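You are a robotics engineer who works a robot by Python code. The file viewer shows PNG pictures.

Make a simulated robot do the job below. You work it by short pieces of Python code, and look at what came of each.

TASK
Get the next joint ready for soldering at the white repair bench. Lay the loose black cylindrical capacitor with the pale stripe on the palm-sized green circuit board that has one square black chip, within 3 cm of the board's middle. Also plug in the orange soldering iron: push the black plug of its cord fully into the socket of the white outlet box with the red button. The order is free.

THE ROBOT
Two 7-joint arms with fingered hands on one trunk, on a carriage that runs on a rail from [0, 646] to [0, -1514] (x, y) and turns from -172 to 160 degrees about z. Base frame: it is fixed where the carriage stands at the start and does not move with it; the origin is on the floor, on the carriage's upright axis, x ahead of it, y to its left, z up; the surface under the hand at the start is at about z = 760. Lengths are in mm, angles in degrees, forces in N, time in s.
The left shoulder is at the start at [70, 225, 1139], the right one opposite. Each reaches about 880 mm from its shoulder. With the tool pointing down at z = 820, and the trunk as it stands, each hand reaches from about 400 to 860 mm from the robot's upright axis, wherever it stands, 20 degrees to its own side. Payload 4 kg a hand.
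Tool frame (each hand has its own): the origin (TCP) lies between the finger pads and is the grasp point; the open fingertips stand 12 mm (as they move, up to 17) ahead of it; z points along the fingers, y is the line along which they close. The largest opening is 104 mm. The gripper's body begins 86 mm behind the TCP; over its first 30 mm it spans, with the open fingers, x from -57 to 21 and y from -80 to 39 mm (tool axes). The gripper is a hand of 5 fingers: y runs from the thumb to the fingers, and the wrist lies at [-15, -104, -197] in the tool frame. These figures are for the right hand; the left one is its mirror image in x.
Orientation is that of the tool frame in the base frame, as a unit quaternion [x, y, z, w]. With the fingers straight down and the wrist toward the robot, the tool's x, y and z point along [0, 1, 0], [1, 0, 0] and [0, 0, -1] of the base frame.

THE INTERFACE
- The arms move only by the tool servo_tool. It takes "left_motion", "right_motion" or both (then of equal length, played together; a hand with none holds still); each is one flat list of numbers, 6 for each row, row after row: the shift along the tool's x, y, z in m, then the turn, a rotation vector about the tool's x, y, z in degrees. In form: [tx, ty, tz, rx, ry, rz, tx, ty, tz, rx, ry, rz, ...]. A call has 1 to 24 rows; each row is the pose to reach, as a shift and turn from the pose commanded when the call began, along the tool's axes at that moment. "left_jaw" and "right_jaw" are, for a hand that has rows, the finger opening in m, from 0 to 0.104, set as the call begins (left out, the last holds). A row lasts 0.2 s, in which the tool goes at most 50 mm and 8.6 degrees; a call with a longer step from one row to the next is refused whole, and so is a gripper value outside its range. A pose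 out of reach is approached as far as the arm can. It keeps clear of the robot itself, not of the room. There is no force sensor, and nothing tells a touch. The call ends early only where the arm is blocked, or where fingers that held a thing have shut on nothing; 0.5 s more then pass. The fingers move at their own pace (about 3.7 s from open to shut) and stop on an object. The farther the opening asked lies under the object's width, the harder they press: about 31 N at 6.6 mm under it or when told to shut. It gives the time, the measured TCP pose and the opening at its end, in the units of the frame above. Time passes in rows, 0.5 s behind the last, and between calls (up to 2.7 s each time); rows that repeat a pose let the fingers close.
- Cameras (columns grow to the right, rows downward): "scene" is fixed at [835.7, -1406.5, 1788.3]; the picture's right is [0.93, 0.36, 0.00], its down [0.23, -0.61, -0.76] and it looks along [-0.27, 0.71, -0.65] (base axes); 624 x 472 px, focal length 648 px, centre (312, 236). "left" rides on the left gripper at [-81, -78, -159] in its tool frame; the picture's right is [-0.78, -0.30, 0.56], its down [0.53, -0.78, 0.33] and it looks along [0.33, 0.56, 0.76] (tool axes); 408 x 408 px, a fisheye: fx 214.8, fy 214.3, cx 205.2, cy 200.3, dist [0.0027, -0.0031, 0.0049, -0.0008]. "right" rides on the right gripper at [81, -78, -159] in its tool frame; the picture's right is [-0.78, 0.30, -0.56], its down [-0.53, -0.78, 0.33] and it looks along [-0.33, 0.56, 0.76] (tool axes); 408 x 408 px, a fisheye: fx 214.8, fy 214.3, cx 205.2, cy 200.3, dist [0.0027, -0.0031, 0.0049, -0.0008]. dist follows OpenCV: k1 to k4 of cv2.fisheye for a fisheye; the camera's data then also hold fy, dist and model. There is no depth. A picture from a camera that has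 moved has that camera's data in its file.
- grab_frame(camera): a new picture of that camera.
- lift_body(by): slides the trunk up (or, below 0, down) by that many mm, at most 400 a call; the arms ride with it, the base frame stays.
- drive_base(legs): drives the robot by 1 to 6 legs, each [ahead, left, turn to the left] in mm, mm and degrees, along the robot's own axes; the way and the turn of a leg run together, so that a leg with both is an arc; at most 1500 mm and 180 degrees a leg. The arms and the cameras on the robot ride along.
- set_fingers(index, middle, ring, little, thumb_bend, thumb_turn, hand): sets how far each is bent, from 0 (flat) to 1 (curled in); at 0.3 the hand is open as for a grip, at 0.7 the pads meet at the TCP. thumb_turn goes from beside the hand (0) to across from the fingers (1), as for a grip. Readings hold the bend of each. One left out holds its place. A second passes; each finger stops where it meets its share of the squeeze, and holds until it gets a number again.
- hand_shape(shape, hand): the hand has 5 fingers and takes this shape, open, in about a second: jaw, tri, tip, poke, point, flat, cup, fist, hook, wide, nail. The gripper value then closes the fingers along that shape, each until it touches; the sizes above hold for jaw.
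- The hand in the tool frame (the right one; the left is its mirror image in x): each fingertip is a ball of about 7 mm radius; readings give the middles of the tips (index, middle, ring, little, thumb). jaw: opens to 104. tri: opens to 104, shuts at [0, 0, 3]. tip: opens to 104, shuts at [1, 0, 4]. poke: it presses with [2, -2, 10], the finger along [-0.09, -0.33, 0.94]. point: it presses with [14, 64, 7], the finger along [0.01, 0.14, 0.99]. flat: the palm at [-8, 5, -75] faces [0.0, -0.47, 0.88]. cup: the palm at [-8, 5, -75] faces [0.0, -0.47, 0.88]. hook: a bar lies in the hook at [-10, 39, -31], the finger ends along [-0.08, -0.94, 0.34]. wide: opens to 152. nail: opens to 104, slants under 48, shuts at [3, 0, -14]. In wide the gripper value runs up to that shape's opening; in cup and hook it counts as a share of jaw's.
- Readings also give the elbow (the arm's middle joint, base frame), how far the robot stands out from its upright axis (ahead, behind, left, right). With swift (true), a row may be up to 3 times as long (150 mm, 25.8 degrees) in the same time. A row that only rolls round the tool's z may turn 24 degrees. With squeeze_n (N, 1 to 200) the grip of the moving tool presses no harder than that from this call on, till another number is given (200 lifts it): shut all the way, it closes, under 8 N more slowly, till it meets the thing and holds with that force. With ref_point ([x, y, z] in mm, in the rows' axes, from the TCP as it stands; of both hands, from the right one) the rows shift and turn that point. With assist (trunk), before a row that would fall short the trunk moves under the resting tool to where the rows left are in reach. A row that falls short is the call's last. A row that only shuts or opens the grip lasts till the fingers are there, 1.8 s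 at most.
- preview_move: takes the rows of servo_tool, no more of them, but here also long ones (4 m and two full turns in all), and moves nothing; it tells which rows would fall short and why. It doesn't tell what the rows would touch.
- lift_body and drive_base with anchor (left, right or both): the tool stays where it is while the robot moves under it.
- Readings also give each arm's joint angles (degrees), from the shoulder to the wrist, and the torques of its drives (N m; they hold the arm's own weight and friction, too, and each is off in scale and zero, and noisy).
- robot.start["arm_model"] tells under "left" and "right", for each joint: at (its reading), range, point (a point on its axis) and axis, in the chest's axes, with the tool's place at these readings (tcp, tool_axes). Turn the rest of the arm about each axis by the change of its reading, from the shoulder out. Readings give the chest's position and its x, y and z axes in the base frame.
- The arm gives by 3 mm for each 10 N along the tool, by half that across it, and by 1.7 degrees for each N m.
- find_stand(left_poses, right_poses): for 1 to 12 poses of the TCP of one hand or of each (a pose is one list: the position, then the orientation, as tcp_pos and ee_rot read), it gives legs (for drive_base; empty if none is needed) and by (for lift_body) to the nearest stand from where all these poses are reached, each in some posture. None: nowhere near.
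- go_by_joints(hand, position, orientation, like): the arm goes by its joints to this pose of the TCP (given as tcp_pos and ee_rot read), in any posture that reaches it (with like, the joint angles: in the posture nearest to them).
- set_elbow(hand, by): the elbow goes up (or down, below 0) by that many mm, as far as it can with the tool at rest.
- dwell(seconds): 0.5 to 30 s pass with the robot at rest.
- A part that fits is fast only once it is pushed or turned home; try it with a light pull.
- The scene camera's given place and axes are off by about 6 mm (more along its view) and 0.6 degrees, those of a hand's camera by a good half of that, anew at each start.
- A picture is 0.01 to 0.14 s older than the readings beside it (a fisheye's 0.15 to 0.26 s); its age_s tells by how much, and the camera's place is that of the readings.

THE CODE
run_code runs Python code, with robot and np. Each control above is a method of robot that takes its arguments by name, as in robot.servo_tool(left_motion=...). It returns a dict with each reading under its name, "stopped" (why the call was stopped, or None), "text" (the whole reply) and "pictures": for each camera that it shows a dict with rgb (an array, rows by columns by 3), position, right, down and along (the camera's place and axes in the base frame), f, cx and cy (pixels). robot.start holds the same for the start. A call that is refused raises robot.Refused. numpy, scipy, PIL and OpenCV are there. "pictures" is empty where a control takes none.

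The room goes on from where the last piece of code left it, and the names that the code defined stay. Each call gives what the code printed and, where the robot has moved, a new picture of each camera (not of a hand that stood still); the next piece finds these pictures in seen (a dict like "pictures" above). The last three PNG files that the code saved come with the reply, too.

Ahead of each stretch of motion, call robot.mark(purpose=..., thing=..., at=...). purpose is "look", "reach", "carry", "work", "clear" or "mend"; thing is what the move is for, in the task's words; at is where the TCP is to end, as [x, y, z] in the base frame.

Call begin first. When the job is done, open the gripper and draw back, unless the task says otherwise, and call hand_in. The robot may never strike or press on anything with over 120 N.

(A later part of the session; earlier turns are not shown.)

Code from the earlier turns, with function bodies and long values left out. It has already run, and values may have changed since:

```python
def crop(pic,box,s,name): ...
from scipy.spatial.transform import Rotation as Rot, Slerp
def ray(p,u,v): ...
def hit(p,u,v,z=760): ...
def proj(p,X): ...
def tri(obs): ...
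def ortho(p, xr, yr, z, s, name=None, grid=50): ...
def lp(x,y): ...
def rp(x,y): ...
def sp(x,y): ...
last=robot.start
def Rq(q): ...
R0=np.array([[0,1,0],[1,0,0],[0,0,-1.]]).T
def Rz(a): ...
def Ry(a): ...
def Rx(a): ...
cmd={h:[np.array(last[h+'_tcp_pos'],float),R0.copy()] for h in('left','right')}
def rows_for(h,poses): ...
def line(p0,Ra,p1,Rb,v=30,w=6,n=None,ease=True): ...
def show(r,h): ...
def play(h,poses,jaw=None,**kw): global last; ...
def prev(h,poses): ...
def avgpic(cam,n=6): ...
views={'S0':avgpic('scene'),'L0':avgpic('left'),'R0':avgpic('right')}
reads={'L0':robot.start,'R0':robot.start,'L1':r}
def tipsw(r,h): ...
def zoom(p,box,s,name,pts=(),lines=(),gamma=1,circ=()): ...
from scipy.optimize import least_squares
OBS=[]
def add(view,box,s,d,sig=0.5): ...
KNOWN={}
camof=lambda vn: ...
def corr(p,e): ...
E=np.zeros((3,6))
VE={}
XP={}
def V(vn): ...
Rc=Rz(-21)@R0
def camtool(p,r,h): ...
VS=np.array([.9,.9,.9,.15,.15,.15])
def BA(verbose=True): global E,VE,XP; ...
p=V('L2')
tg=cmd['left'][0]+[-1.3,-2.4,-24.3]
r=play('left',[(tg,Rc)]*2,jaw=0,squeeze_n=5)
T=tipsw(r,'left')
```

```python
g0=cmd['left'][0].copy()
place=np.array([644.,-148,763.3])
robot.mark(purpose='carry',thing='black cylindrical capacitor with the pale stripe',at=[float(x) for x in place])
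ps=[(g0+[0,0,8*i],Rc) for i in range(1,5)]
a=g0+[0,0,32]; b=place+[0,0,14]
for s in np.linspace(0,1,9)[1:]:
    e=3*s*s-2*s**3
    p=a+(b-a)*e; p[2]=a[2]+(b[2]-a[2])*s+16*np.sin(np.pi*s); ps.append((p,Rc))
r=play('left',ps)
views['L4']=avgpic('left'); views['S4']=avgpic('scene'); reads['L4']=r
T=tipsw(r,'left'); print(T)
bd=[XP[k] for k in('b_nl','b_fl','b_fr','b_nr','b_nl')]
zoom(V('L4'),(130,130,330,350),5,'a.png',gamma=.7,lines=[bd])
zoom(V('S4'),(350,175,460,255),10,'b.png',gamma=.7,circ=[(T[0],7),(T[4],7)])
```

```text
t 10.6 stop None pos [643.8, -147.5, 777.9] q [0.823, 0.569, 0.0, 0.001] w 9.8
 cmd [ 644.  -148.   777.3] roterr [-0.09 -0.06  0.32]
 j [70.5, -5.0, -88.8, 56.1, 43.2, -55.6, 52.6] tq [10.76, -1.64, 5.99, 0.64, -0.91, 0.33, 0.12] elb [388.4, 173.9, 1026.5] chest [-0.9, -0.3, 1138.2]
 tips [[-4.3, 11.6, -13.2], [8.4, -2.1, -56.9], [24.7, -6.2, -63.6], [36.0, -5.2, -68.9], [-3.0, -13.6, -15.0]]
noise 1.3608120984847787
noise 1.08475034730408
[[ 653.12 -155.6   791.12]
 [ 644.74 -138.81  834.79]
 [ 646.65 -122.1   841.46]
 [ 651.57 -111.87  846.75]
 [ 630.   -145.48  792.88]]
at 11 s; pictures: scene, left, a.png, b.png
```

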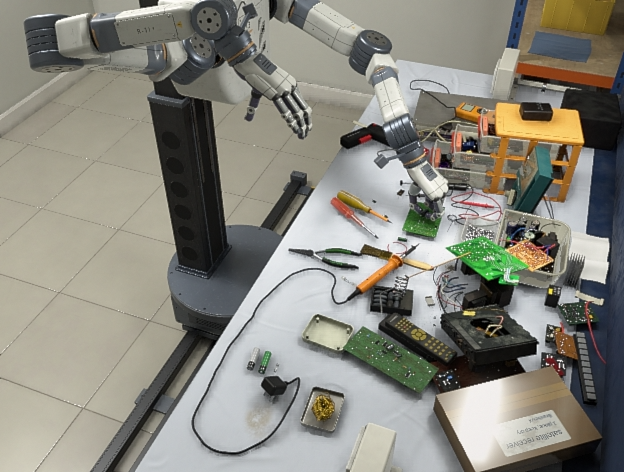

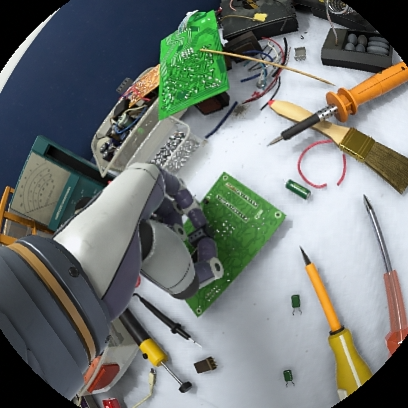

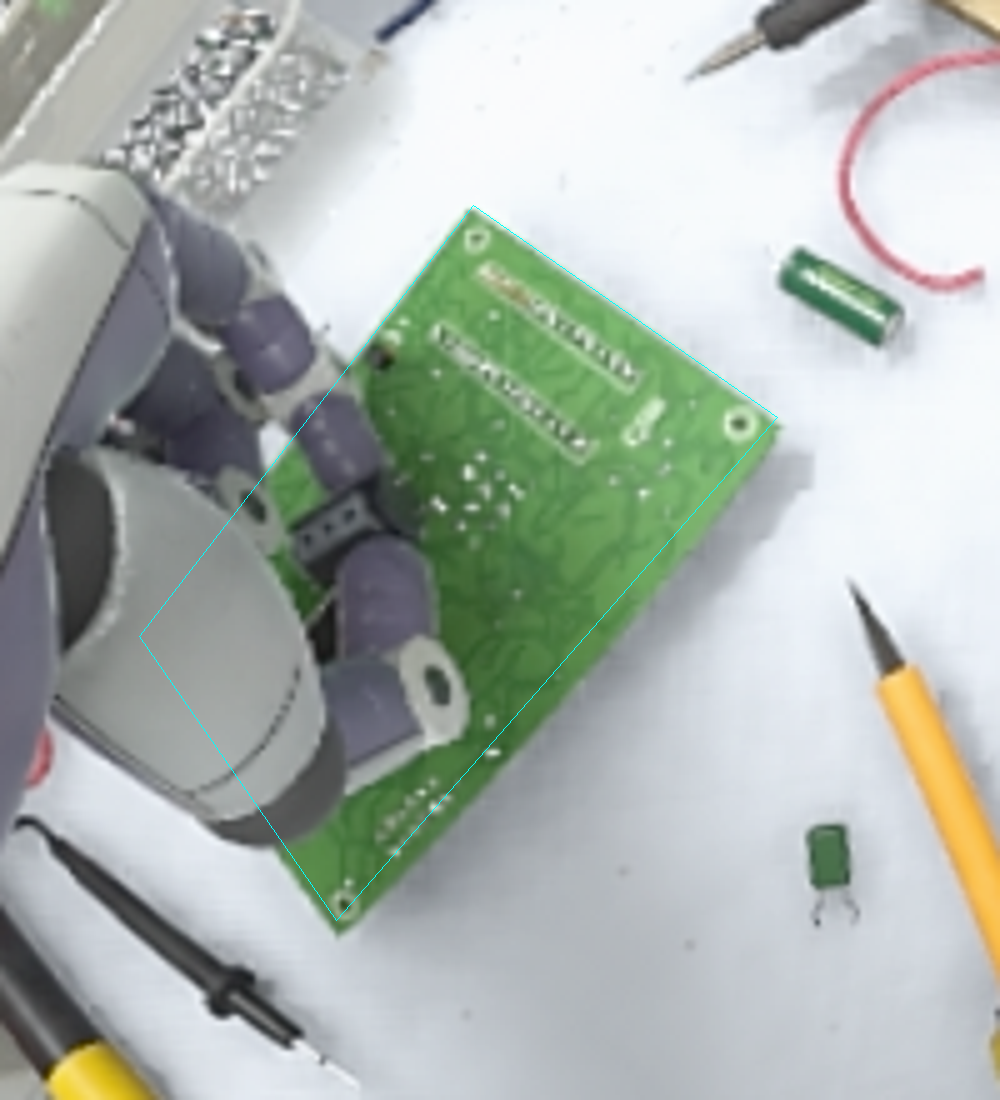

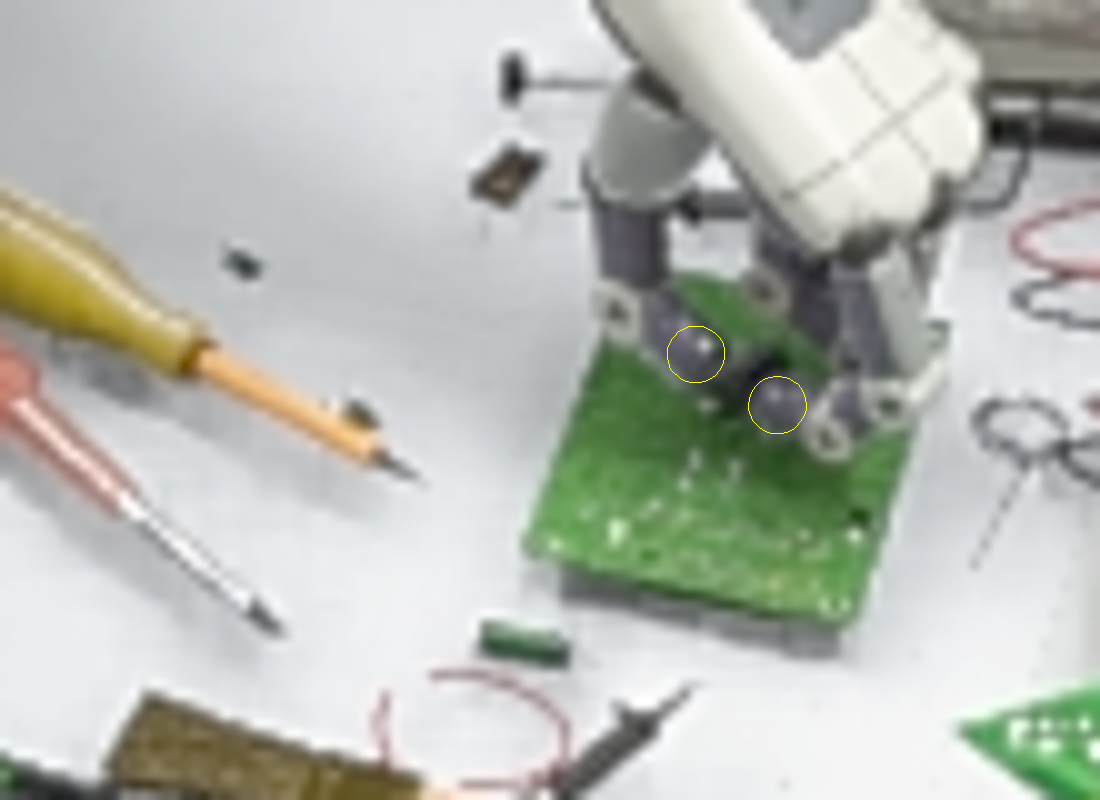

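```python
add('L4',(130,130),5,{'b_fr':(472,207),'b_nr':(781,425),'b_nl':(339,934),'gc':(841,298),'g2':(829,857),'itip':(686,80)},0.6)
add('L4',(0,0),1,{'g1':(289,376.5),'br':(205.5,366),'pump':(186.5,387.5),'rtip':(366,195)},1.0)
KNOWN['L4i']=(T[0],1.8);KNOWN['L4t']=(T[4],2.2)
add('S4',(350,175),10,{'L4i':(779,405),'L4t':(693,350)},0.7)
BA(('cap','g','L','st','b_'))
```

```text
E [[-0.79  0.51 -5.32 -0.36 -0.26 -0.19]
 [-1.41  0.55 -4.78 -0.47  0.03  0.19]
 [ 0.64  2.41 -0.06 -0.22  0.08 -0.12]] sd [[3.65 3.7  6.5  0.14 0.14 0.29]
 [1.14 1.24 1.54 0.23 0.17 0.18]
 [1.87 2.31 2.28 0.23 0.19 0.2 ]] rms 0.46154573116288383
{'L0': array([ 0.37,  0.44,  0.26, -0.11,  0.04,  0.06]), 'L1': array([ 0.41,  0.53,  0.24, -0.14,  0.01, -0.05]), 'L2': array([-0.87, -0.01, -1.12,  0.01, -0.05, -0.04]), 'L4': array([-0.23, -1.01,  0.08,  0.11,  0.02,  0.09]), 'R0': array([ 0.11,  0.34, -0.01, -0.07,  0.03, -0.04])}
L1i [ 562.41 -209.79  874.11] [1.15 1.16 1.35] {'S1': (-0.3, -0.6), 'L1': (0.3, -0.7)}
L1t [ 524.3  -193.81  874.89] [1.24 1.32 1.72] {'S1': (-0.1, -0.6), 'L1': (0.1, -0.6)}
L2i [ 561.84 -205.89  789.89] [1.51 1.16 1.63] {'L2': (0.3, 0.2)}
L2t [ 524.14 -190.68  791.13] [1.45 1.27 1.93] {'L2': (0.0, 0.0)}
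L4i [ 653.31 -155.55  791.15] [1.39 1.64 1.55] {'S4': (-0.1, 0.0)}
L4t [ 629.4  -145.21  793.35] [1.56 1.96 1.82] {'S4': (0.1, 0.2)}
b_fl [682.45 -81.34 770.52] [1.51 1.84 2.27] {'L0': (0.2, -0.1), 'R0': (-0.2, -0.2), 'S0': (0.0, 0.1)}
b_fr [ 686.63 -204.06  770.07] [1.46 1.33 1.83] {'L0': (0.2, -0.2), 'R0': (0.4, -0.0), 'S0': (0.2, -0.3), 'L4': (0.2, 0.3)}
b_nl [600.6  -83.02 769.77] [1.31 1.67 2.17] {'L0': (-0.1, -0.1), 'R0': (-0.4, -0.1), 'S0': (-0.2, -0.0), 'L4': (0.0, -0.2)}
b_nr [ 604.06 -206.44  769.37] [1.24 1.15 1.8 ] {'L0': (0.3, 0.1), 'R0': (0.7, 0.0), 'S0': (-0.1, 0.1), 'L1': (-0.2, -0.2), 'L4': (-0.0, 0.3)}
cap [ 541.37 -200.09  765.53] [1.25 1.16 1.98] {'L0': (0.1, -0.0), 'R0': (0.2, -0.0), 'S0': (-0.2, 0.3), 'L1': (0.3, -0.1), 'L2': (-0.8, 0.4)}
g1 [ 503.96 -109.88  760.58] [1.18 1.41 1.97] {'L0': (0.3, 0.0), 'R0': (-0.0, -0.1), 'S0': (-0.1, 0.1), 'L1': (0.0, -0.1), 'L2': (0.0, 0.3), 'L4': (-0.4, 0.0)}
g2 [ 550.41 -158.74  760.23] [1.16 1.2  1.99] {'L0': (-0.0, 0.2), 'R0': (0.2, 0.0), 'S0': (0.1, 0.1), 'L1': (-0.2, -0.0), 'L4': (0.1, 0.1)}
gc [ 612.76 -231.98  762.53] [1.25 1.14 1.67] {'L0': (0.1, 0.1), 'R0': (0.1, 0.1), 'S0': (0.1, 0.1), 'L1': (0.2, 0.2), 'L2': (-0.5, -0.1), 'L4': (0.0, -0.1)}
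stick [ 648.2  -364.02  760.84] [1.84 1.54 1.88] {'L0': (-0.0, 0.3), 'R0': (-0.1, 0.2), 'L1': (-0.6, -0.4), 'L2': (0.6, 0.2)}
at 11 s; pictures: none, as the robot has not moved
```

```python
place=np.array([645.,-146,763.0])
robot.mark(purpose='carry',thing='black cylindrical capacitor with the pale stripe',at=[float(x) for x in place])
r=play('left',line(*cmd['left'],place,Rc,n=4))
robot.mark(purpose='clear',thing='black cylindrical capacitor with the pale stripe',at=[645,-146,800])
r=play('left',[(place,Rc)],jaw=22)
views['L5']=avgpic('left'); views['S5']=avgpic('scene'); reads['L5']=r
zoom(V('L5'),(130,130,330,350),5,'a.png',gamma=.7,lines=[bd])
zoom(V('S5'),(350,175,460,255),10,'b.png',gamma=.7)
```

```text
t 11.7 stop None pos [645.2, -146.2, 765.2] q [0.823, 0.569, 0.001, 0.002] w 9.8
 cmd [ 645. -146.  763.] roterr [-0.12 -0.22  0.32]
 j [69.3, -5.6, -89.1, 54.4, 42.4, -54.2, 52.4] tq [9.72, -2.06, 4.98, 0.29, -0.51, 0.22, 0.08] elb [383.8, 171.6, 1020.9] chest [-1.4, -0.1, 1138.3]
 tips [[-4.3, 11.6, -13.2], [8.4, -2.1, -56.9], [24.7, -6.2, -63.6], [36.0, -5.2, -68.9], [-3.0, -13.6, -15.0]]
t 13.0 stop None pos [644.7, -146.4, 764.7] q [0.823, 0.569, 0.001, 0.002] w 25.3
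 cmd [ 645. -146.  763.] roterr [-0.12 -0.22  0.32]
 j [69.3, -5.6, -89.1, 54.5, 42.4, -54.2, 52.4] tq [9.6, -1.69, 5.51, -0.03, -0.69, 0.34, 0.1] elb [383.8, 171.6, 1020.9] chest [-1.3, -0.1, 1138.2]
 tips [[-2.1, 18.3, -14.8], [8.5, -3.9, -47.8], [25.2, -6.5, -55.7], [36.2, -7.9, -62.8], [-1.5, -19.5, -16.1]]
noise 2.0145430718850474
noise 1.0805263510627667
at 13 s; pictures: scene, left, a.png, b.png
```

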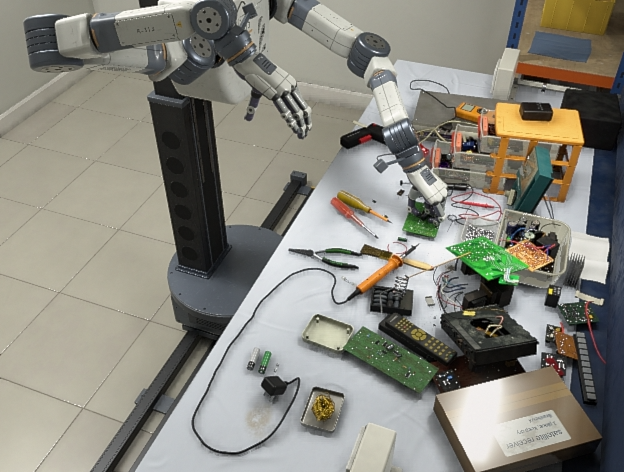

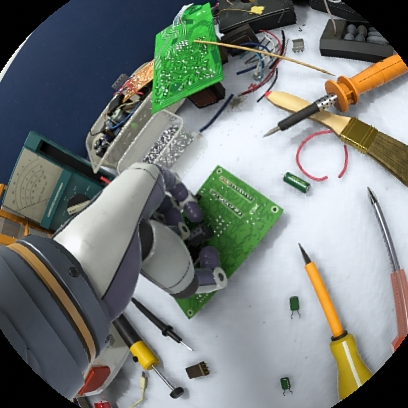

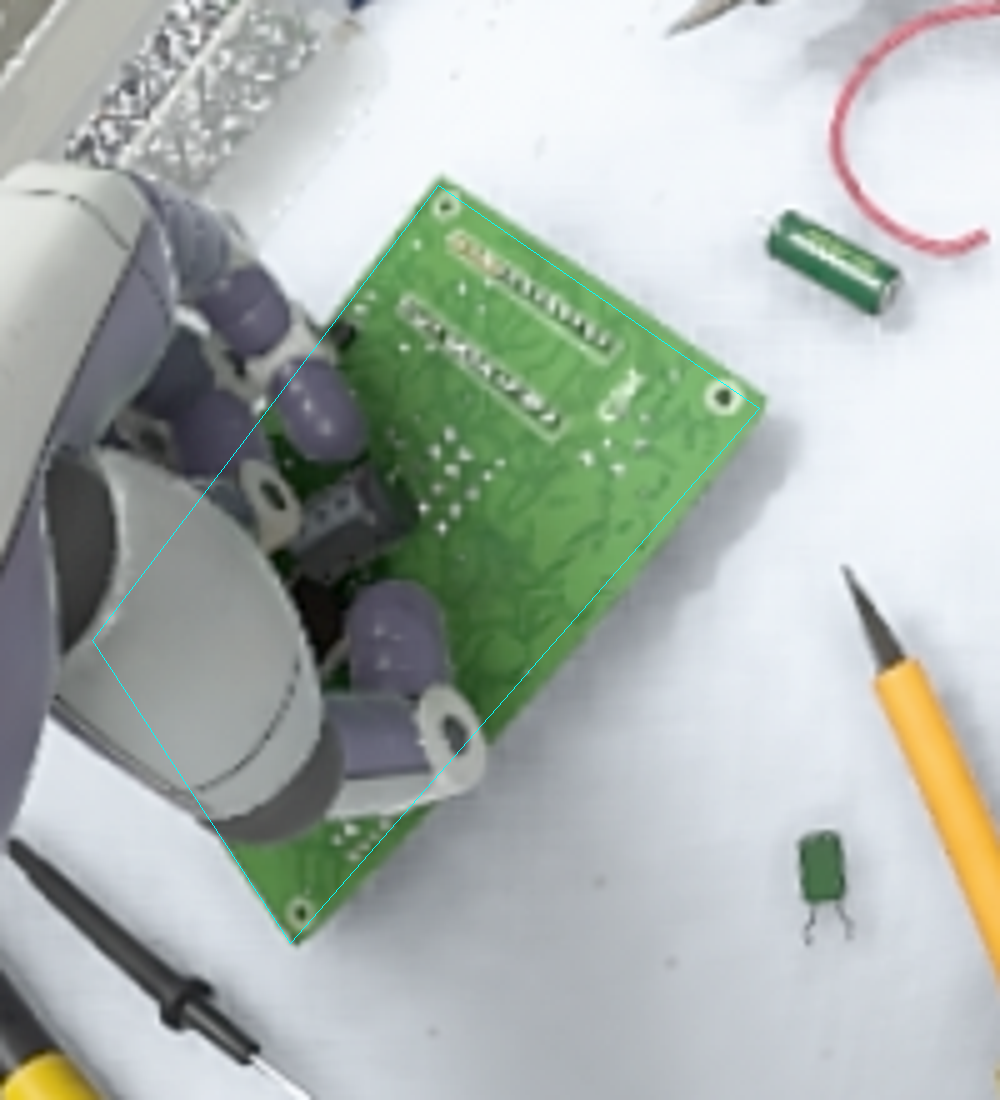

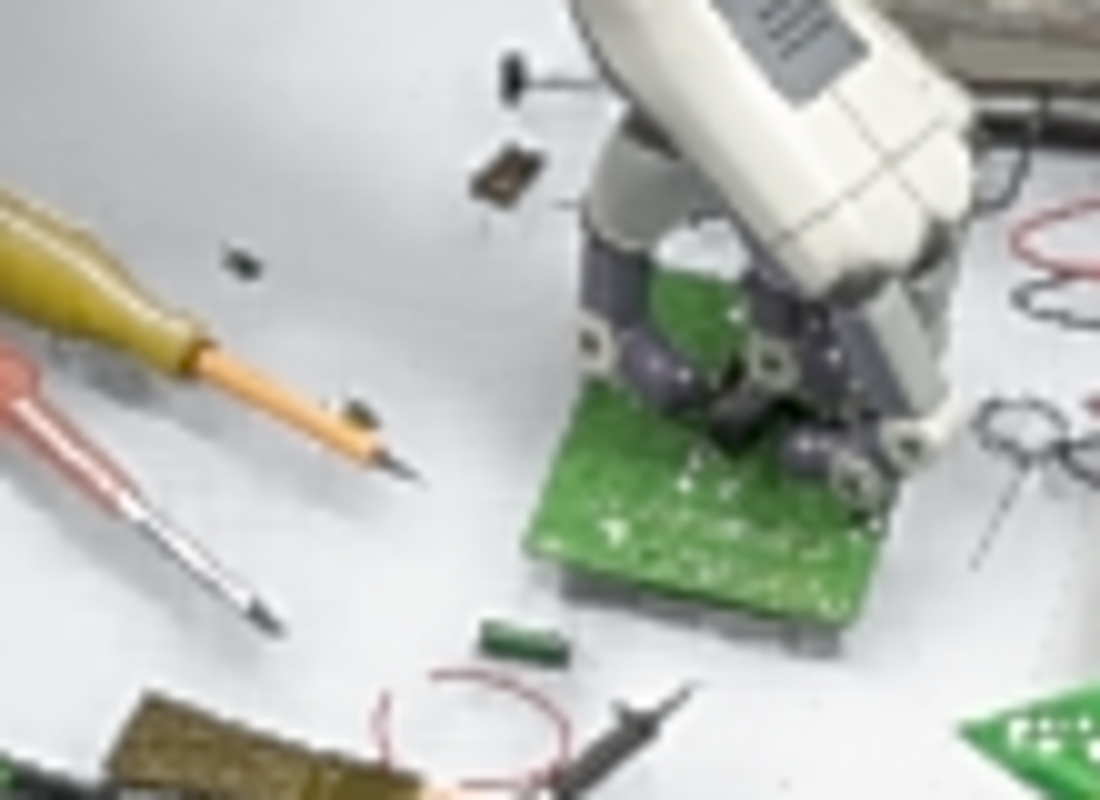

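```python
home=np.array([480.,-60,980])
robot.mark(purpose='clear',thing='black cylindrical capacitor with the pale stripe',at=[480,-60,980])
g0=cmd['left'][0].copy()
ps=[(g0+[0,0,z],Rc) for z in (6,18,38)]
a=g0+[0,0,38]; c=g0+[0,0,170]
for s in np.linspace(0,1,10)[1:]:
    e=s*(1.3-0.3*s*s)
    ps.append(((1-e)**2*a+2*e*(1-e)*c+e*e*home,Rz(-21*(1-e))@R0))
r=play('left',ps)
views['L6']=avgpic('left'); views['S6']=avgpic('scene'); reads['L6']=r
zoom(V('S6'),(350,175,460,255),10,'b.png',gamma=.7,pts=[np.mean(bd[:4],0)])
Sx=V('S0')
f=lambda x,y,z:hit(Sx,250+x/18-.5,365+y/18-.5,z)
for z in (800,810):print([f(x,y,z) for x,y in [(275,225),(500,205),(665,365),(430,405)]])
print([f(x,y,760) for x,y in [(255,550),(350,650),(410,700)]])
print('bench corner',hit(V('R0'),257.5,336),'wall',hit(V('R0'),247,385,0),hit(V('R0'),255,345,0))
```

```text
t 14.0 stop stopped in row 3 (left hand): the held thing left the tool; the commanded pose is now the measured one pos [644.7, -144.8, 796.7] q [0.823, 0.569, 0.002, 0.001] w 22.9
 cmd [480. -60. 980.] roterr [  0.08  -0.24 -20.68]
 j [71.6, -4.1, -87.3, 58.3, 43.6, -57.9, 52.0] tq [10.91, -2.13, 7.41, 0.14, -0.75, 0.33, -0.05] elb [389.7, 178.8, 1030.8] chest [-1.1, -0.2, 1138.2]
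 tips [[-1.8, 19.0, -14.0], [8.5, -3.9, -47.8], [25.0, -7.6, -55.5], [35.9, -8.3, -61.9], [-2.7, -19.4, -15.4]]
noise 2.0702780901292965
noise 1.0817120618446072
[array([ 484.83, -748.15,  800.  ]), array([ 505.61, -737.39,  800.  ]), array([ 529.44, -749.74,  800.  ]), array([ 508.92, -762.98,  800.  ])]
[array([ 488.38, -754.83,  810.  ]), array([ 508.95, -744.18,  810.  ]), array([ 532.53, -756.41,  810.  ]), array([ 512.23, -769.52,  810.  ])]
[array([ 485.93, -760.35,  760.  ]), array([ 500.34, -768.13,  760.  ]), array([ 508.68, -771.5 ,  760.  ])]
bench corner [ 340.05 -983.32  760.  ] wall [  -75.75 -1900.14     0.  ] [  302.79 -1847.23     0.  ]
at 14 s; pictures: scene, left, b.png
```

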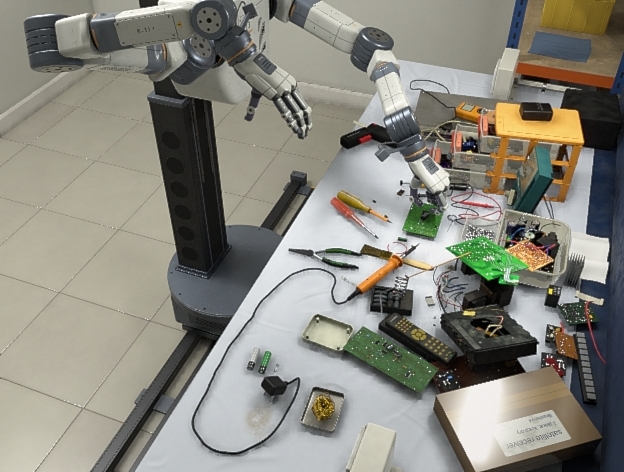

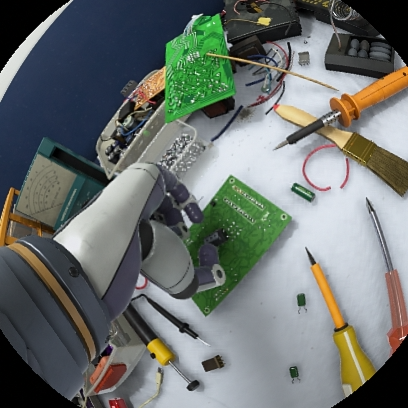

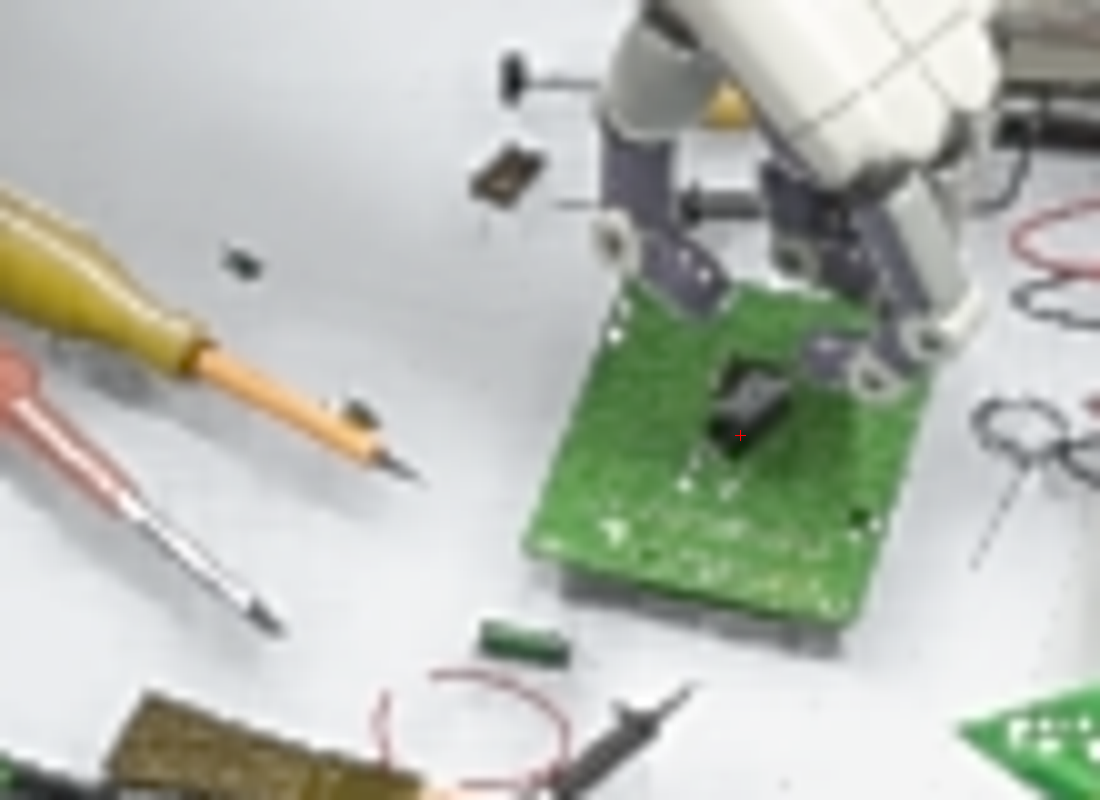

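```python
def sync(h): cmd[h]=[np.array(last[h+'_tcp_pos'],float),Rq(last[h+'_ee_rot'])]
sync('left')
def play(h,poses,jaw=None,**kw):
    global last
    a={h+'_motion':rows_for(h,poses)}
    if jaw is not None: a[h+'_jaw']=jaw/1000
    r=robot.servo_tool(**a,**kw); last=r
    cmd[h]=[np.array(poses[-1][0],float),poses[-1][1]]
    show(r,h)
    if r['stopped']: sync(h)
    return r
AM=robot.start['arm_model']
def fk(h,q,chest=np.array([0,0,1138.]),full=False):
    m=AM[h]; R=np.eye(3); t=np.zeros(3); ptsj=[];ax=[]
    for i in range(7):
        a=np.array(m['axis'][i]); a/=np.linalg.norm(a); p=np.array(m['point'][i])
        ptsj.append(R@p+t+chest); ax.append(R@a)
        Ri=Rot.from_rotvec(a*(q[i]-m['at'][i]),degrees=True).as_matrix()
        t=R@(p-Ri@p)+t; R=R@Ri
    pos=R@np.array(m['tcp'])+t+chest; Rt=R@np.array(m['tool_axes']).T
    return (pos,Rt,np.array(ptsj),np.array(ax)) if full else (pos,Rt)
for k in('L0','L1','L2','L3','L4','L5','L6'):
    r=reads[k]; print(k,fk('left',r['left_joint angles'],np.array(r['chest position']))[0],r['left_tcp_pos'])
def ik(h,p,R,q0,chest):
    rg=np.array(AM[h]['range'])
    def f(q):
        a,b=fk(h,q,chest); return np.concatenate([a-p,5*Rot.from_matrix(b.T@R).as_rotvec(degrees=True),0.02*(q-q0)])
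    s=least_squares(f,np.clip(q0,rg[:,0]+.1,rg[:,1]-.1),bounds=(rg[:,0],rg[:,1])); return s.x,np.linalg.norm(s.fun[:6])
Rg=Rz(-39)@R0
Rh=np.array([[0,0,-1],[0,1,0],[1,0,0.]]).T
Ri=Ry(26)@Rh
pose=lambda p,R:[float(x) for x in list(p)+list(Rot.from_matrix(R).as_quat())]
print(robot.find_stand(left_poses=[pose([508,-752,780],Rg),pose([600,-870,840],Ri),pose([690,-870,840],Ri)])['text'])
for by in(-800,-900,-1000,-1100,-1200):
    ch=np.array([0,by,1138.]); q=np.array(last['left_joint angles']); print(by)
    cur=(np.array([645,-145+by,797.]),Rc)
    for tgt in[([508,-752,950],Rg),([508,-752,780],Rg),([508,-752,850],Rg),([600,-870,840],Ri),([690,-870,840],Ri)]:
        for p,R in line(*cur,*tgt,n=6): q,e=ik('left',p,R,q,ch)
        cur=tgt; print('  ',q,round(e,1),fk('left',q,ch,True)[2][3])
```

```text
L0 [ 553.11  -88.34 1155.29] [554.2, -88.3, 1154.9]
L1 [ 544.12 -200.24  860.52] [544.9, -200.2, 861.5]
L2 [ 542.08 -197.71  775.35] [543.9, -196.3, 775.5]
L3 [ 539.92 -200.86  752.45] [541.7, -201.0, 752.8]
L4 [ 643.88 -146.95  776.96] [643.8, -147.5, 777.9]
L5 [ 643.26 -147.5   764.06] [644.7, -146.4, 764.7]
L6 [ 644.01 -144.66  794.98] [644.7, -144.8, 796.7]
legs: [[0.2, -824.8, 0.0], [0.0, 0.0, -15.0]]
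by: -100.0
-800
   [ 81.98  39.97 -78.95 116.92  64.18 -68.67  39.95] 0.0 [ 341.06 -371.65 1103.67]
   [ 64.69  38.65 -88.03 109.87  42.64 -54.03  42.21] 0.0 [ 321.65 -378.3  1019.75]
   [ 71.64  39.91 -84.74 114.66  51.02 -60.35  41.46] 0.0 [ 330.25 -372.18 1053.55]
   [  38.78  -15.91  -65.01   66.34  -41.87 -107.5   162.77] 0.0 [ 278.24 -685.68  892.26]
   [ 49.75 -22.78 -58.98  40.69 -37.55 -92.7  168.05] 0.0 [ 310.81 -722.52  947.61]
-900
   [ 81.26  56.61 -77.84 119.72  72.57 -62.82  26.43] 0.0 [ 271.74 -401.89 1111.22]
   [ 63.31  53.89 -86.3  112.56  50.88 -45.92  29.58] 0.0 [ 264.05 -412.12 1041.89]
   [ 70.48  55.98 -83.24 117.42  59.41 -52.86  28.25] 0.0 [ 265.63 -404.33 1071.13]
   [  31.89   -1.57  -58.81   86.04  -45.19 -105.33  154.62] 0.0 [ 258.1  -701.46  855.3 ]
   [ 41.3   -6.41 -53.99  66.17 -40.6  -93.97 158.04] 0.0 [ 300.62 -729.11  893.28]
-1000
   [ 79.96  70.74 -76.58 116.88  84.09 -58.27   7.86] 0.0 [ 199.36 -460.46 1119.8 ]
   [ 63.03  66.68 -86.   109.83  66.41 -37.57   9.83] 0.0 [ 206.96 -470.7  1069.85]
   [ 69.72  69.58 -82.47 114.62  73.49 -45.79   8.74] 0.0 [ 199.63 -463.29 1092.88]
   [  26.46   11.55  -51.82   99.19  -42.82 -100.41  150.49] 0.0 [ 230.92 -722.37  842.47]
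   [ 36.05   6.66 -48.51  80.49 -38.47 -90.54 152.61] 0.0 [ 280.49 -750.48  871.36]
-1100
   [ 78.26  80.5  -75.31 108.68  97.08 -57.34 -13.19] 0.0 [ 144.72 -542.87 1127.64]
   [ 62.63  75.5  -85.64 101.84  90.05 -33.9  -18.46] 0.0 [ 163.49 -550.84 1091.3 ]
   [ 68.8   78.96 -81.73 106.5   92.23 -43.07 -16.  ] 0.0 [ 149.89 -545.09 1110.09]
   [ 23.31  26.05 -46.39 107.08 -34.64 -94.84 151.61] 0.0 [ 206.08 -738.72  857.09]
   [ 33.52  20.1  -45.15  88.52 -31.36 -85.71 151.77] 0.0 [ 260.75 -771.5   875.51]
-1200
   [ 76.76  85.11 -74.16  95.46 108.56 -60.77 -33.5 ] 0.0 [ 118.18 -637.89 1132.25]
   [ 61.13  79.58 -83.89  88.67 113.76 -37.84 -47.41] 0.0 [ 142.02 -644.21 1100.7 ]
   [ 67.45  83.36 -80.42  93.31 110.3  -46.46 -40.58] 0.0 [ 125.71 -639.57 1118.46]
   [ 35.27  49.26 -62.23 109.72 164.    91.41 -10.78] 0.0 [ 213.46 -728.95  951.24]
   [ 40.37  38.91 -56.74  91.13 164.    81.39 -17.54] 0.0 [ 256.52 -774.49  935.5 ]
at 14 s; pictures: scene
```

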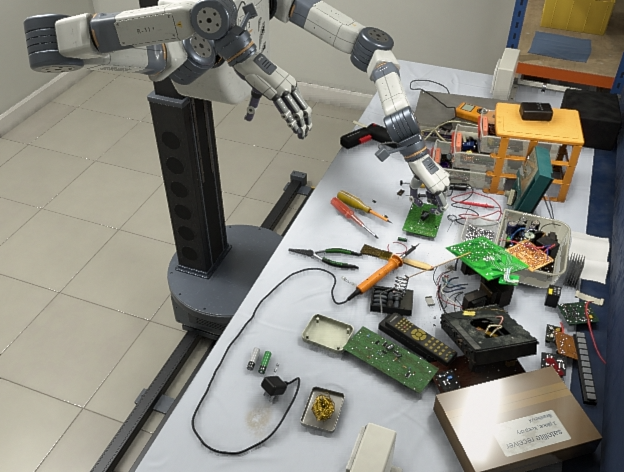

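```python
home=np.array([480.,230,960])
robot.mark(purpose='clear',thing='black cylindrical capacitor with the pale stripe',at=[480,230,960])
a=cmd['left'][0].copy(); c=np.array([560,-145,990.]); ps=[]
for s in np.linspace(0,1,15)[1:]:
    e=0.6*s+0.4*(3*s*s-2*s**3)
    ps.append(((1-e)**2*a+2*e*(1-e)*c+e*e*home,Rc))
print([round(float(np.linalg.norm(ps[i+1][0]-ps[i][0]))) for i in range(len(ps)-1)])
pr=prev('left',ps)
if 'every row' in pr['text']:
    r=play('left',ps,jaw=70)
    if not r['stopped']:
        robot.mark(purpose='reach',thing='black plug of the soldering iron',at=[480,-770,960])
        r=robot.drive_base(legs=[[0,-1000,0]]); last=r; print(r['text']); sync('left'); sync('right')
        views['L7']=avgpic('left'); views['S7']=avgpic('scene'); views['R7']=avgpic('right'); reads['L7']=r
        zoom(V('L7'),(0,0,408,408),3,'a.png')
        zoom(V('R7'),(0,0,408,408),3,'b.png')
```

```text
[23, 26, 28, 30, 33, 36, 39, 43, 45, 46, 45, 42, 37]
every row is in reach
left fingertips at the last pose, as now bent (base frame): [[498.0, 222.0, 973.0], [481.0, 240.0, 1007.0], [484.0, 256.0, 1013.0], [487.0, 267.0, 1020.0], [463.0, 235.0, 974.0]]
t 17.3 stop None pos [479.6, 229.8, 959.5] q [0.825, 0.565, -0.001, 0.002] w 70.0
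 cmd [480. 230. 960.] roterr [-0.25 -0.04 -0.19]
 j [76.9, 70.4, -71.7, 128.6, 67.6, -67.7, 39.5] tq [5.71, 2.88, 7.73, -1.27, -0.57, 0.39, 0.06] elb [201.0, 537.9, 1115.5] chest [-1.0, 0.0, 1138.2]
 tips [[-0.2, 42.2, 3.8], [9.3, -4.7, -46.7], [25.0, -7.6, -55.5], [35.9, -8.3, -61.9], [-0.1, -43.1, 1.9]]
clock: 22.7
left_tcp_pos: [482.0, -791.9, 958.0]
left_ee_rot: [0.827, 0.562, -0.001, -0.001]
left_gripper_width: 70.0
left_shape: nail
left_bend: [0.44, 0.93, 0.95, 0.96, 0.44, 1.0]
left_fingertips: [[-0.2, 42.2, 3.8], [9.3, -4.7, -46.7], [25.0, -7.6, -55.5], [35.9, -8.3, -61.9], [-0.1, -43.1, 1.9]]
left_joint angles: [77.0, 70.1, -71.8, 128.5, 67.5, -67.9, 39.7]
left_joint torques: [5.08, 3.4, 7.91, -0.92, -0.66, 0.51, 0.08]
left_elbow: [205.9, -482.5, 1115.3]
right_tcp_pos: [381.6, -1455.5, 1154.5]
right_ee_rot: [0.711, 0.703, 0.0, 0.0]
right_gripper_width: 104.0
right_shape: jaw
right_bend: [0.3, 0.3, 0.3, 0.3, 0.3, 0.97]
right_fingertips: [[6.1, 58.1, 3.4], [-10.7, 59.1, 4.3], [-28.8, 59.8, 0.0], [-42.3, 57.3, -19.5], [0.8, -59.1, 1.2]]
right_joint angles: [40.3, 120.6, -17.3, 117.9, 113.0, -65.5, 17.2]
right_joint torques: [2.57, 8.1, 8.1, -3.53, -0.29, 0.9, 0.02]
right_elbow: [-29.3, -1539.1, 1278.5]
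trunk travel left (down, up): [-634.0, 306.0]
robot x, y, heading: [-1.4, -1017.9, -0.6]
stands out: [537.0, 228.0, 1884.0, 719.0]
chest position: [0.1, -1015.3, 1138.4]
chest axes: [[1.0, -0.0093, 0.0001], [0.0093, 1.0, -0.0006], [-0.0001, 0.0006, 1.0]]
noise 1.3591757576811936
noise 1.0786461545663903
noise 3.5690265120008995
at 23 s; pictures: scene, right, left, a.png, b.png
```

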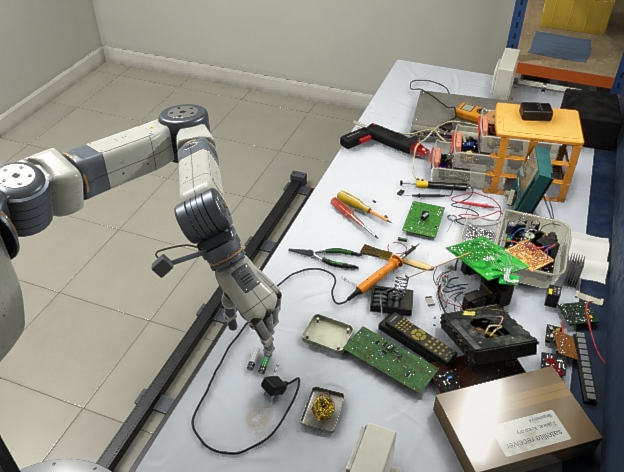

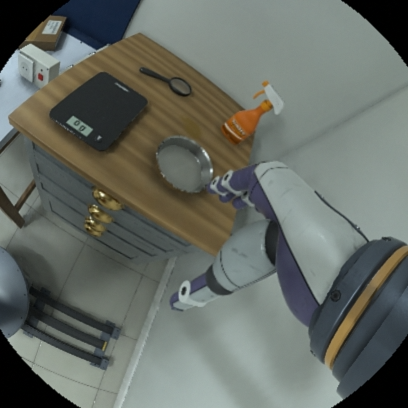

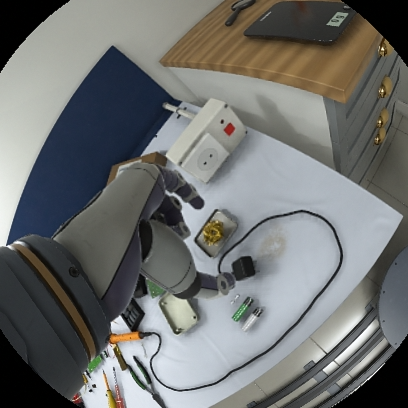

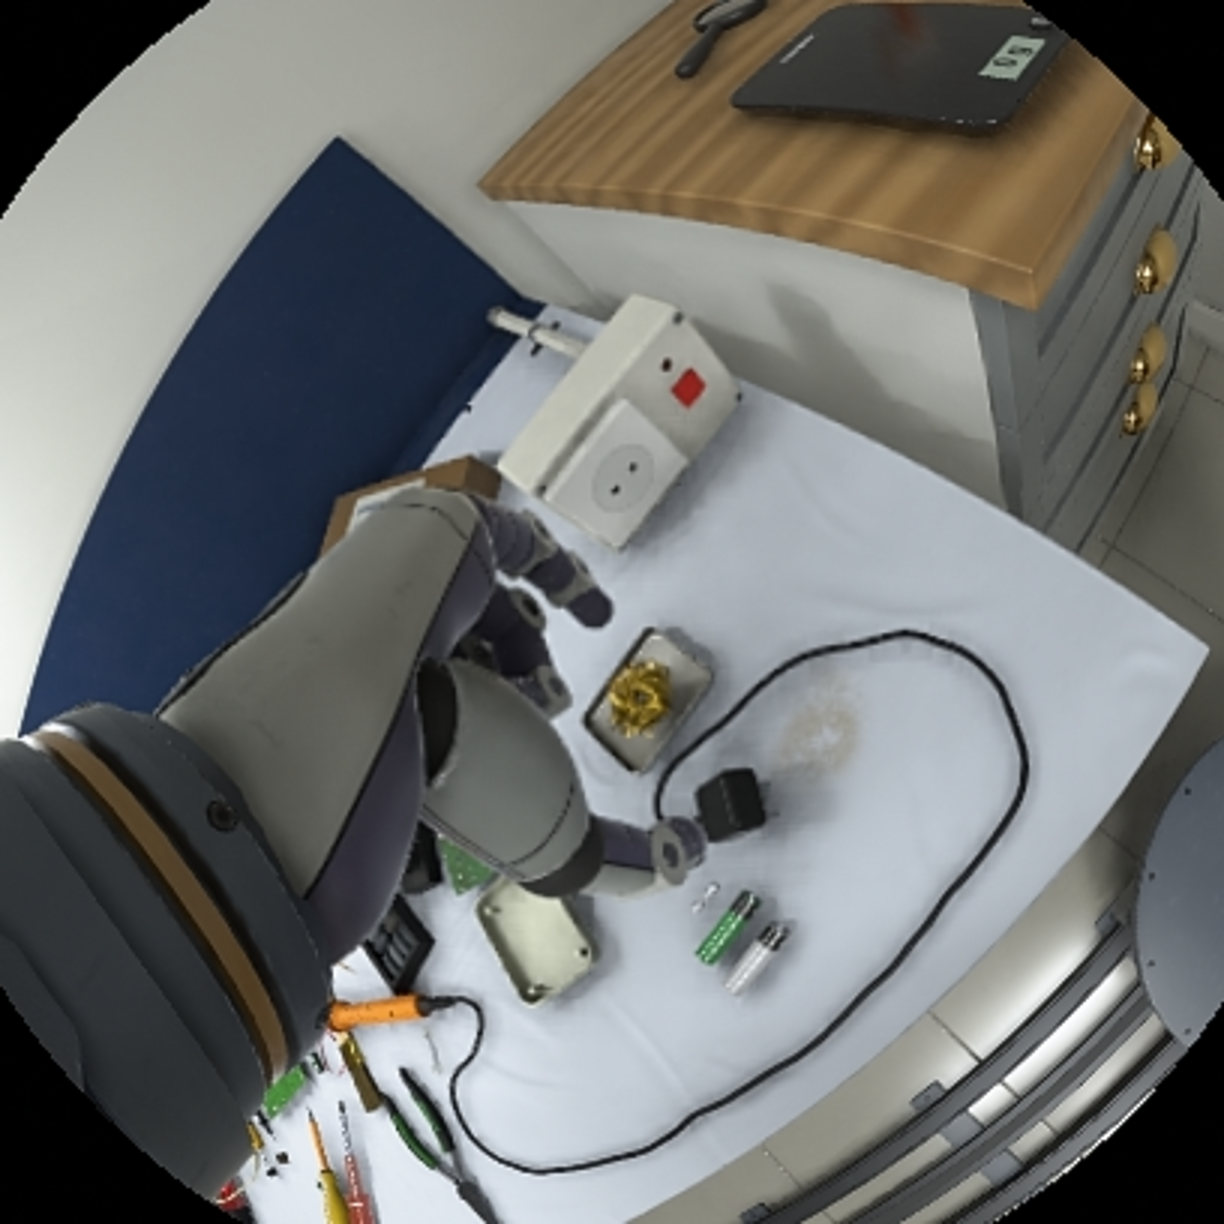

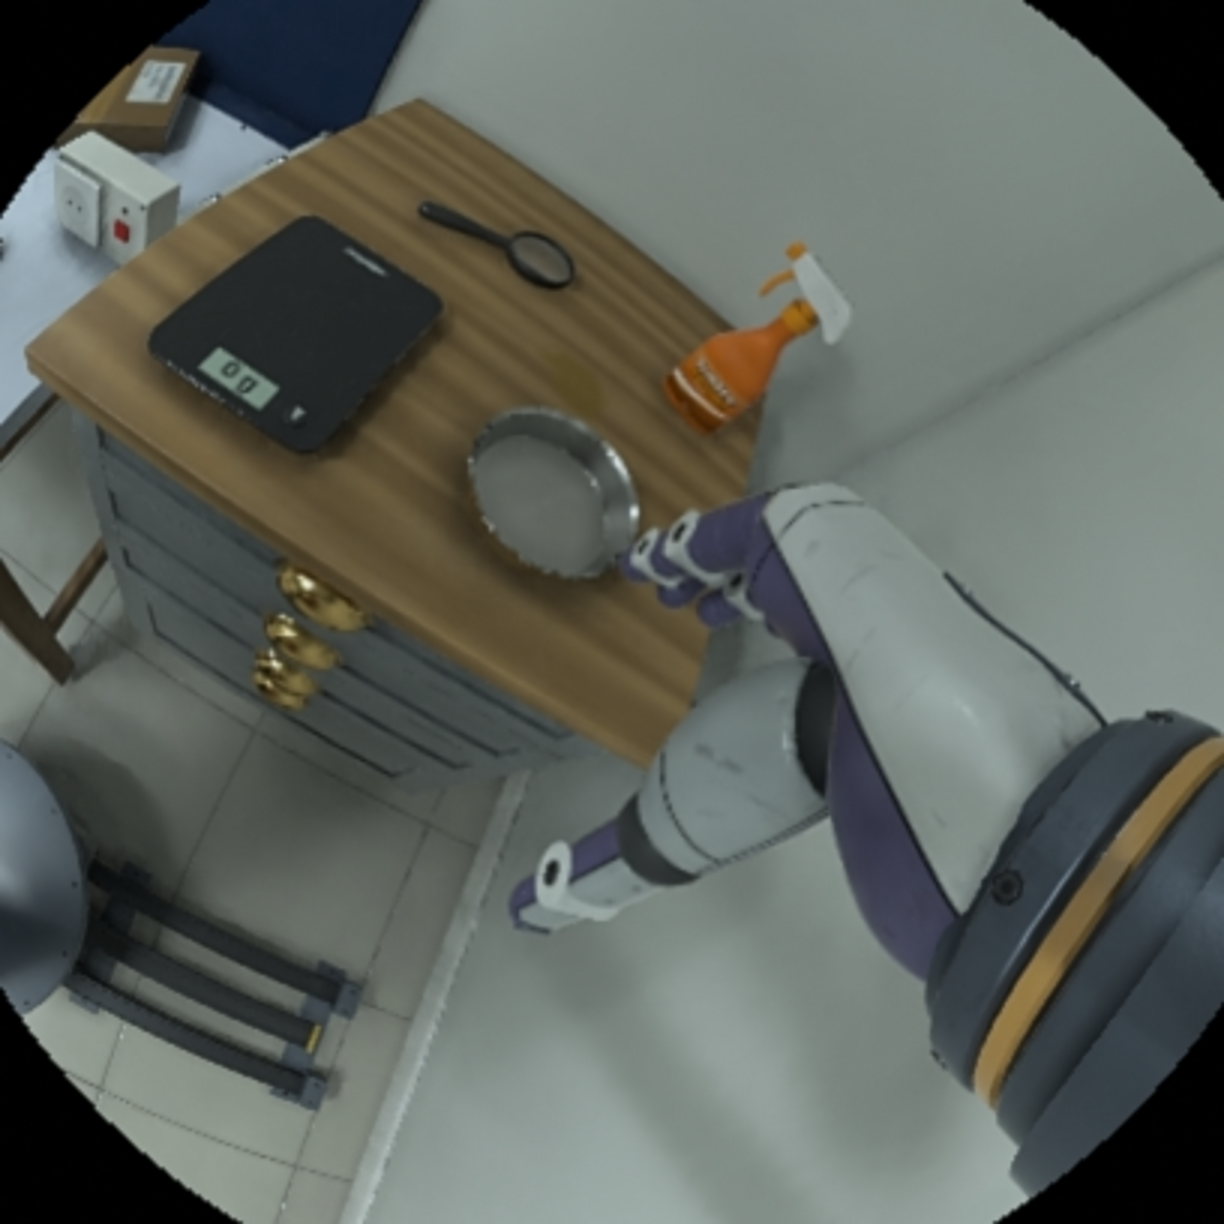

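```python
zoom(V('L7'),(155,90,255,190),11,'a.png')
zoom(V('L7'),(215,240,275,340),11,'b.png',gamma=.55)
zoom(V('R7'),(10,35,70,95),16,'c.png')
```

```text
at 23 s; pictures: a.png, b.png, c.png
```

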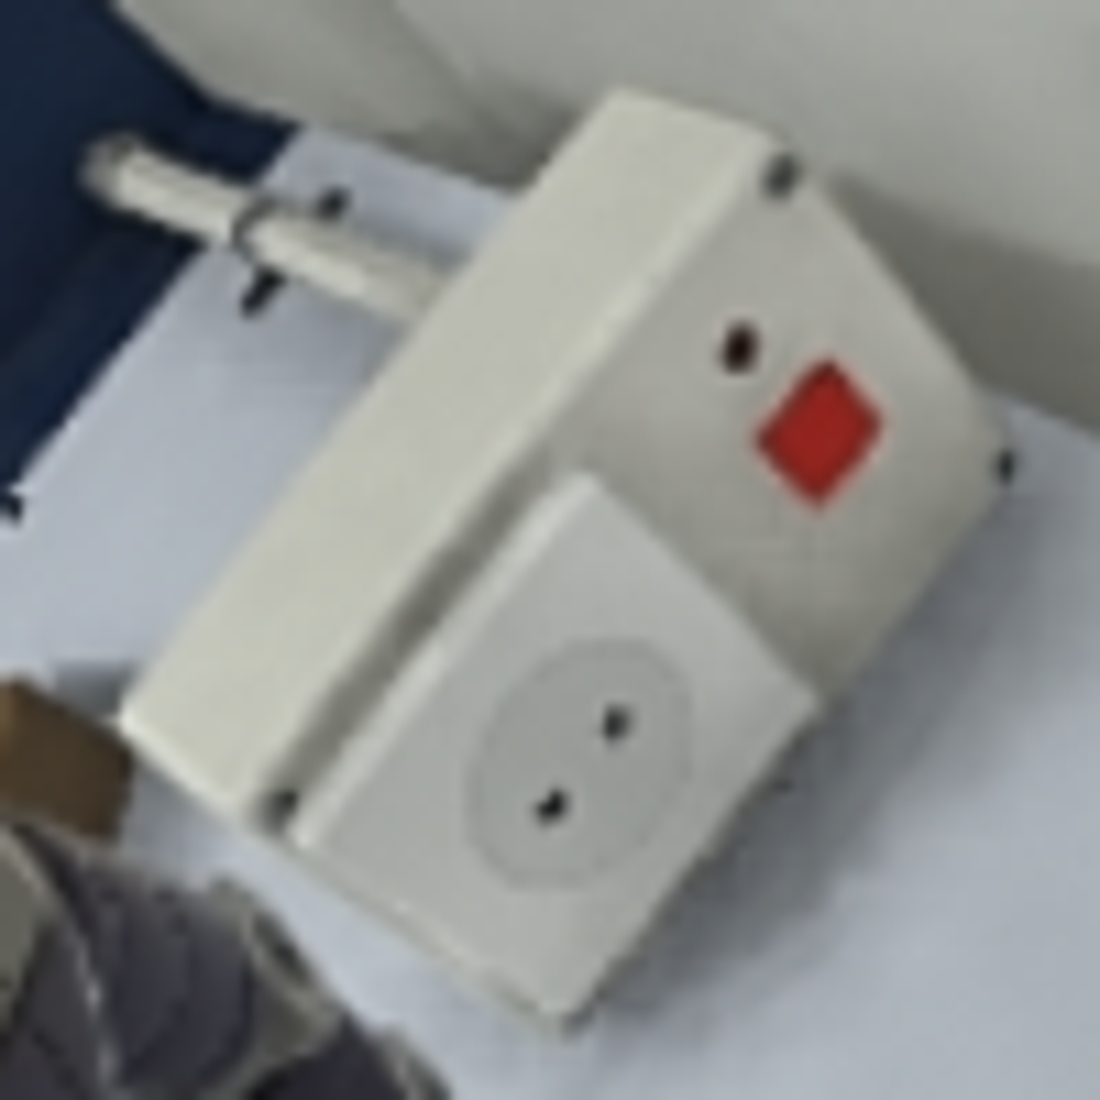

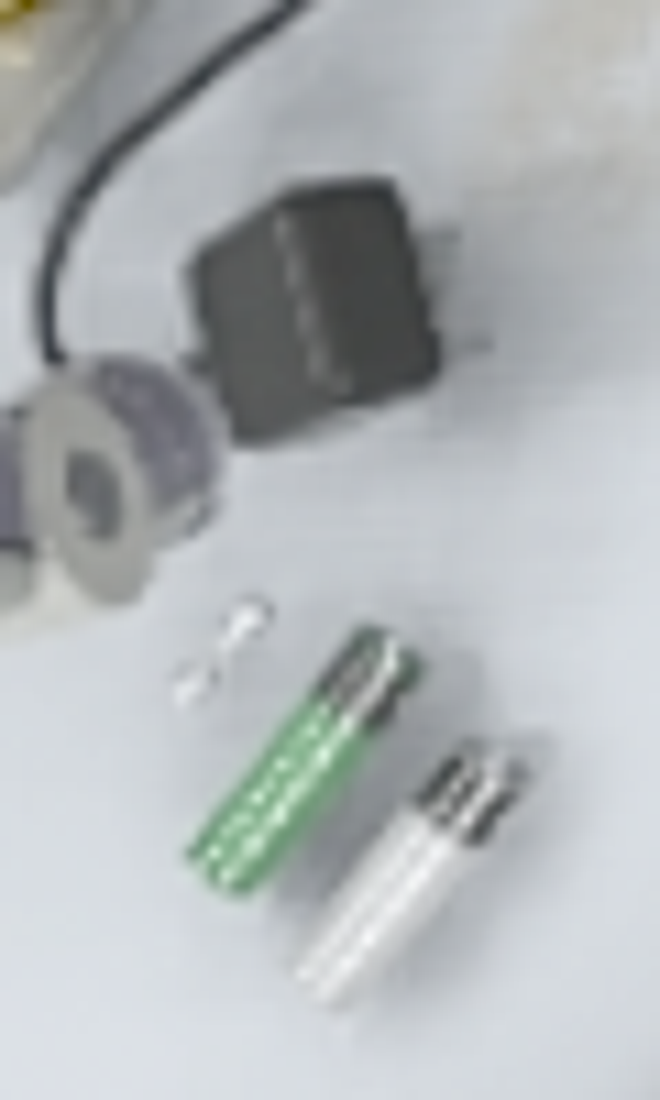

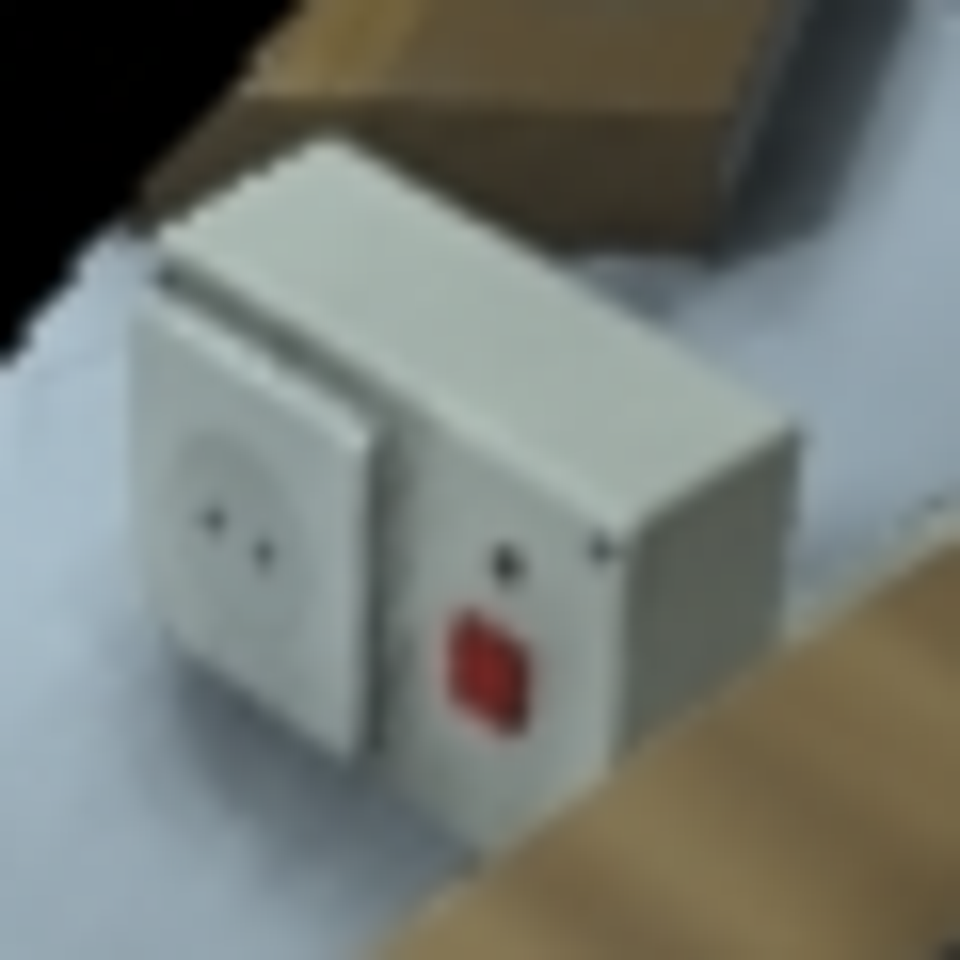

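```python
T=tipsw(reads['L7'],'left')
zoom(V('S7'),(290,370,410,472),9,'a.png')
zoom(V('S7'),(220,300,360,410),8,'b.png',gamma=.7,circ=[(T[0],7),(T[4],7)])
zoom(V('L7'),(150,200,290,340),8,'c.png',gamma=.7,circ=[(T[0],7),(T[4],7)])
```

```text
at 23 s; pictures: a.png, b.png, c.png
```

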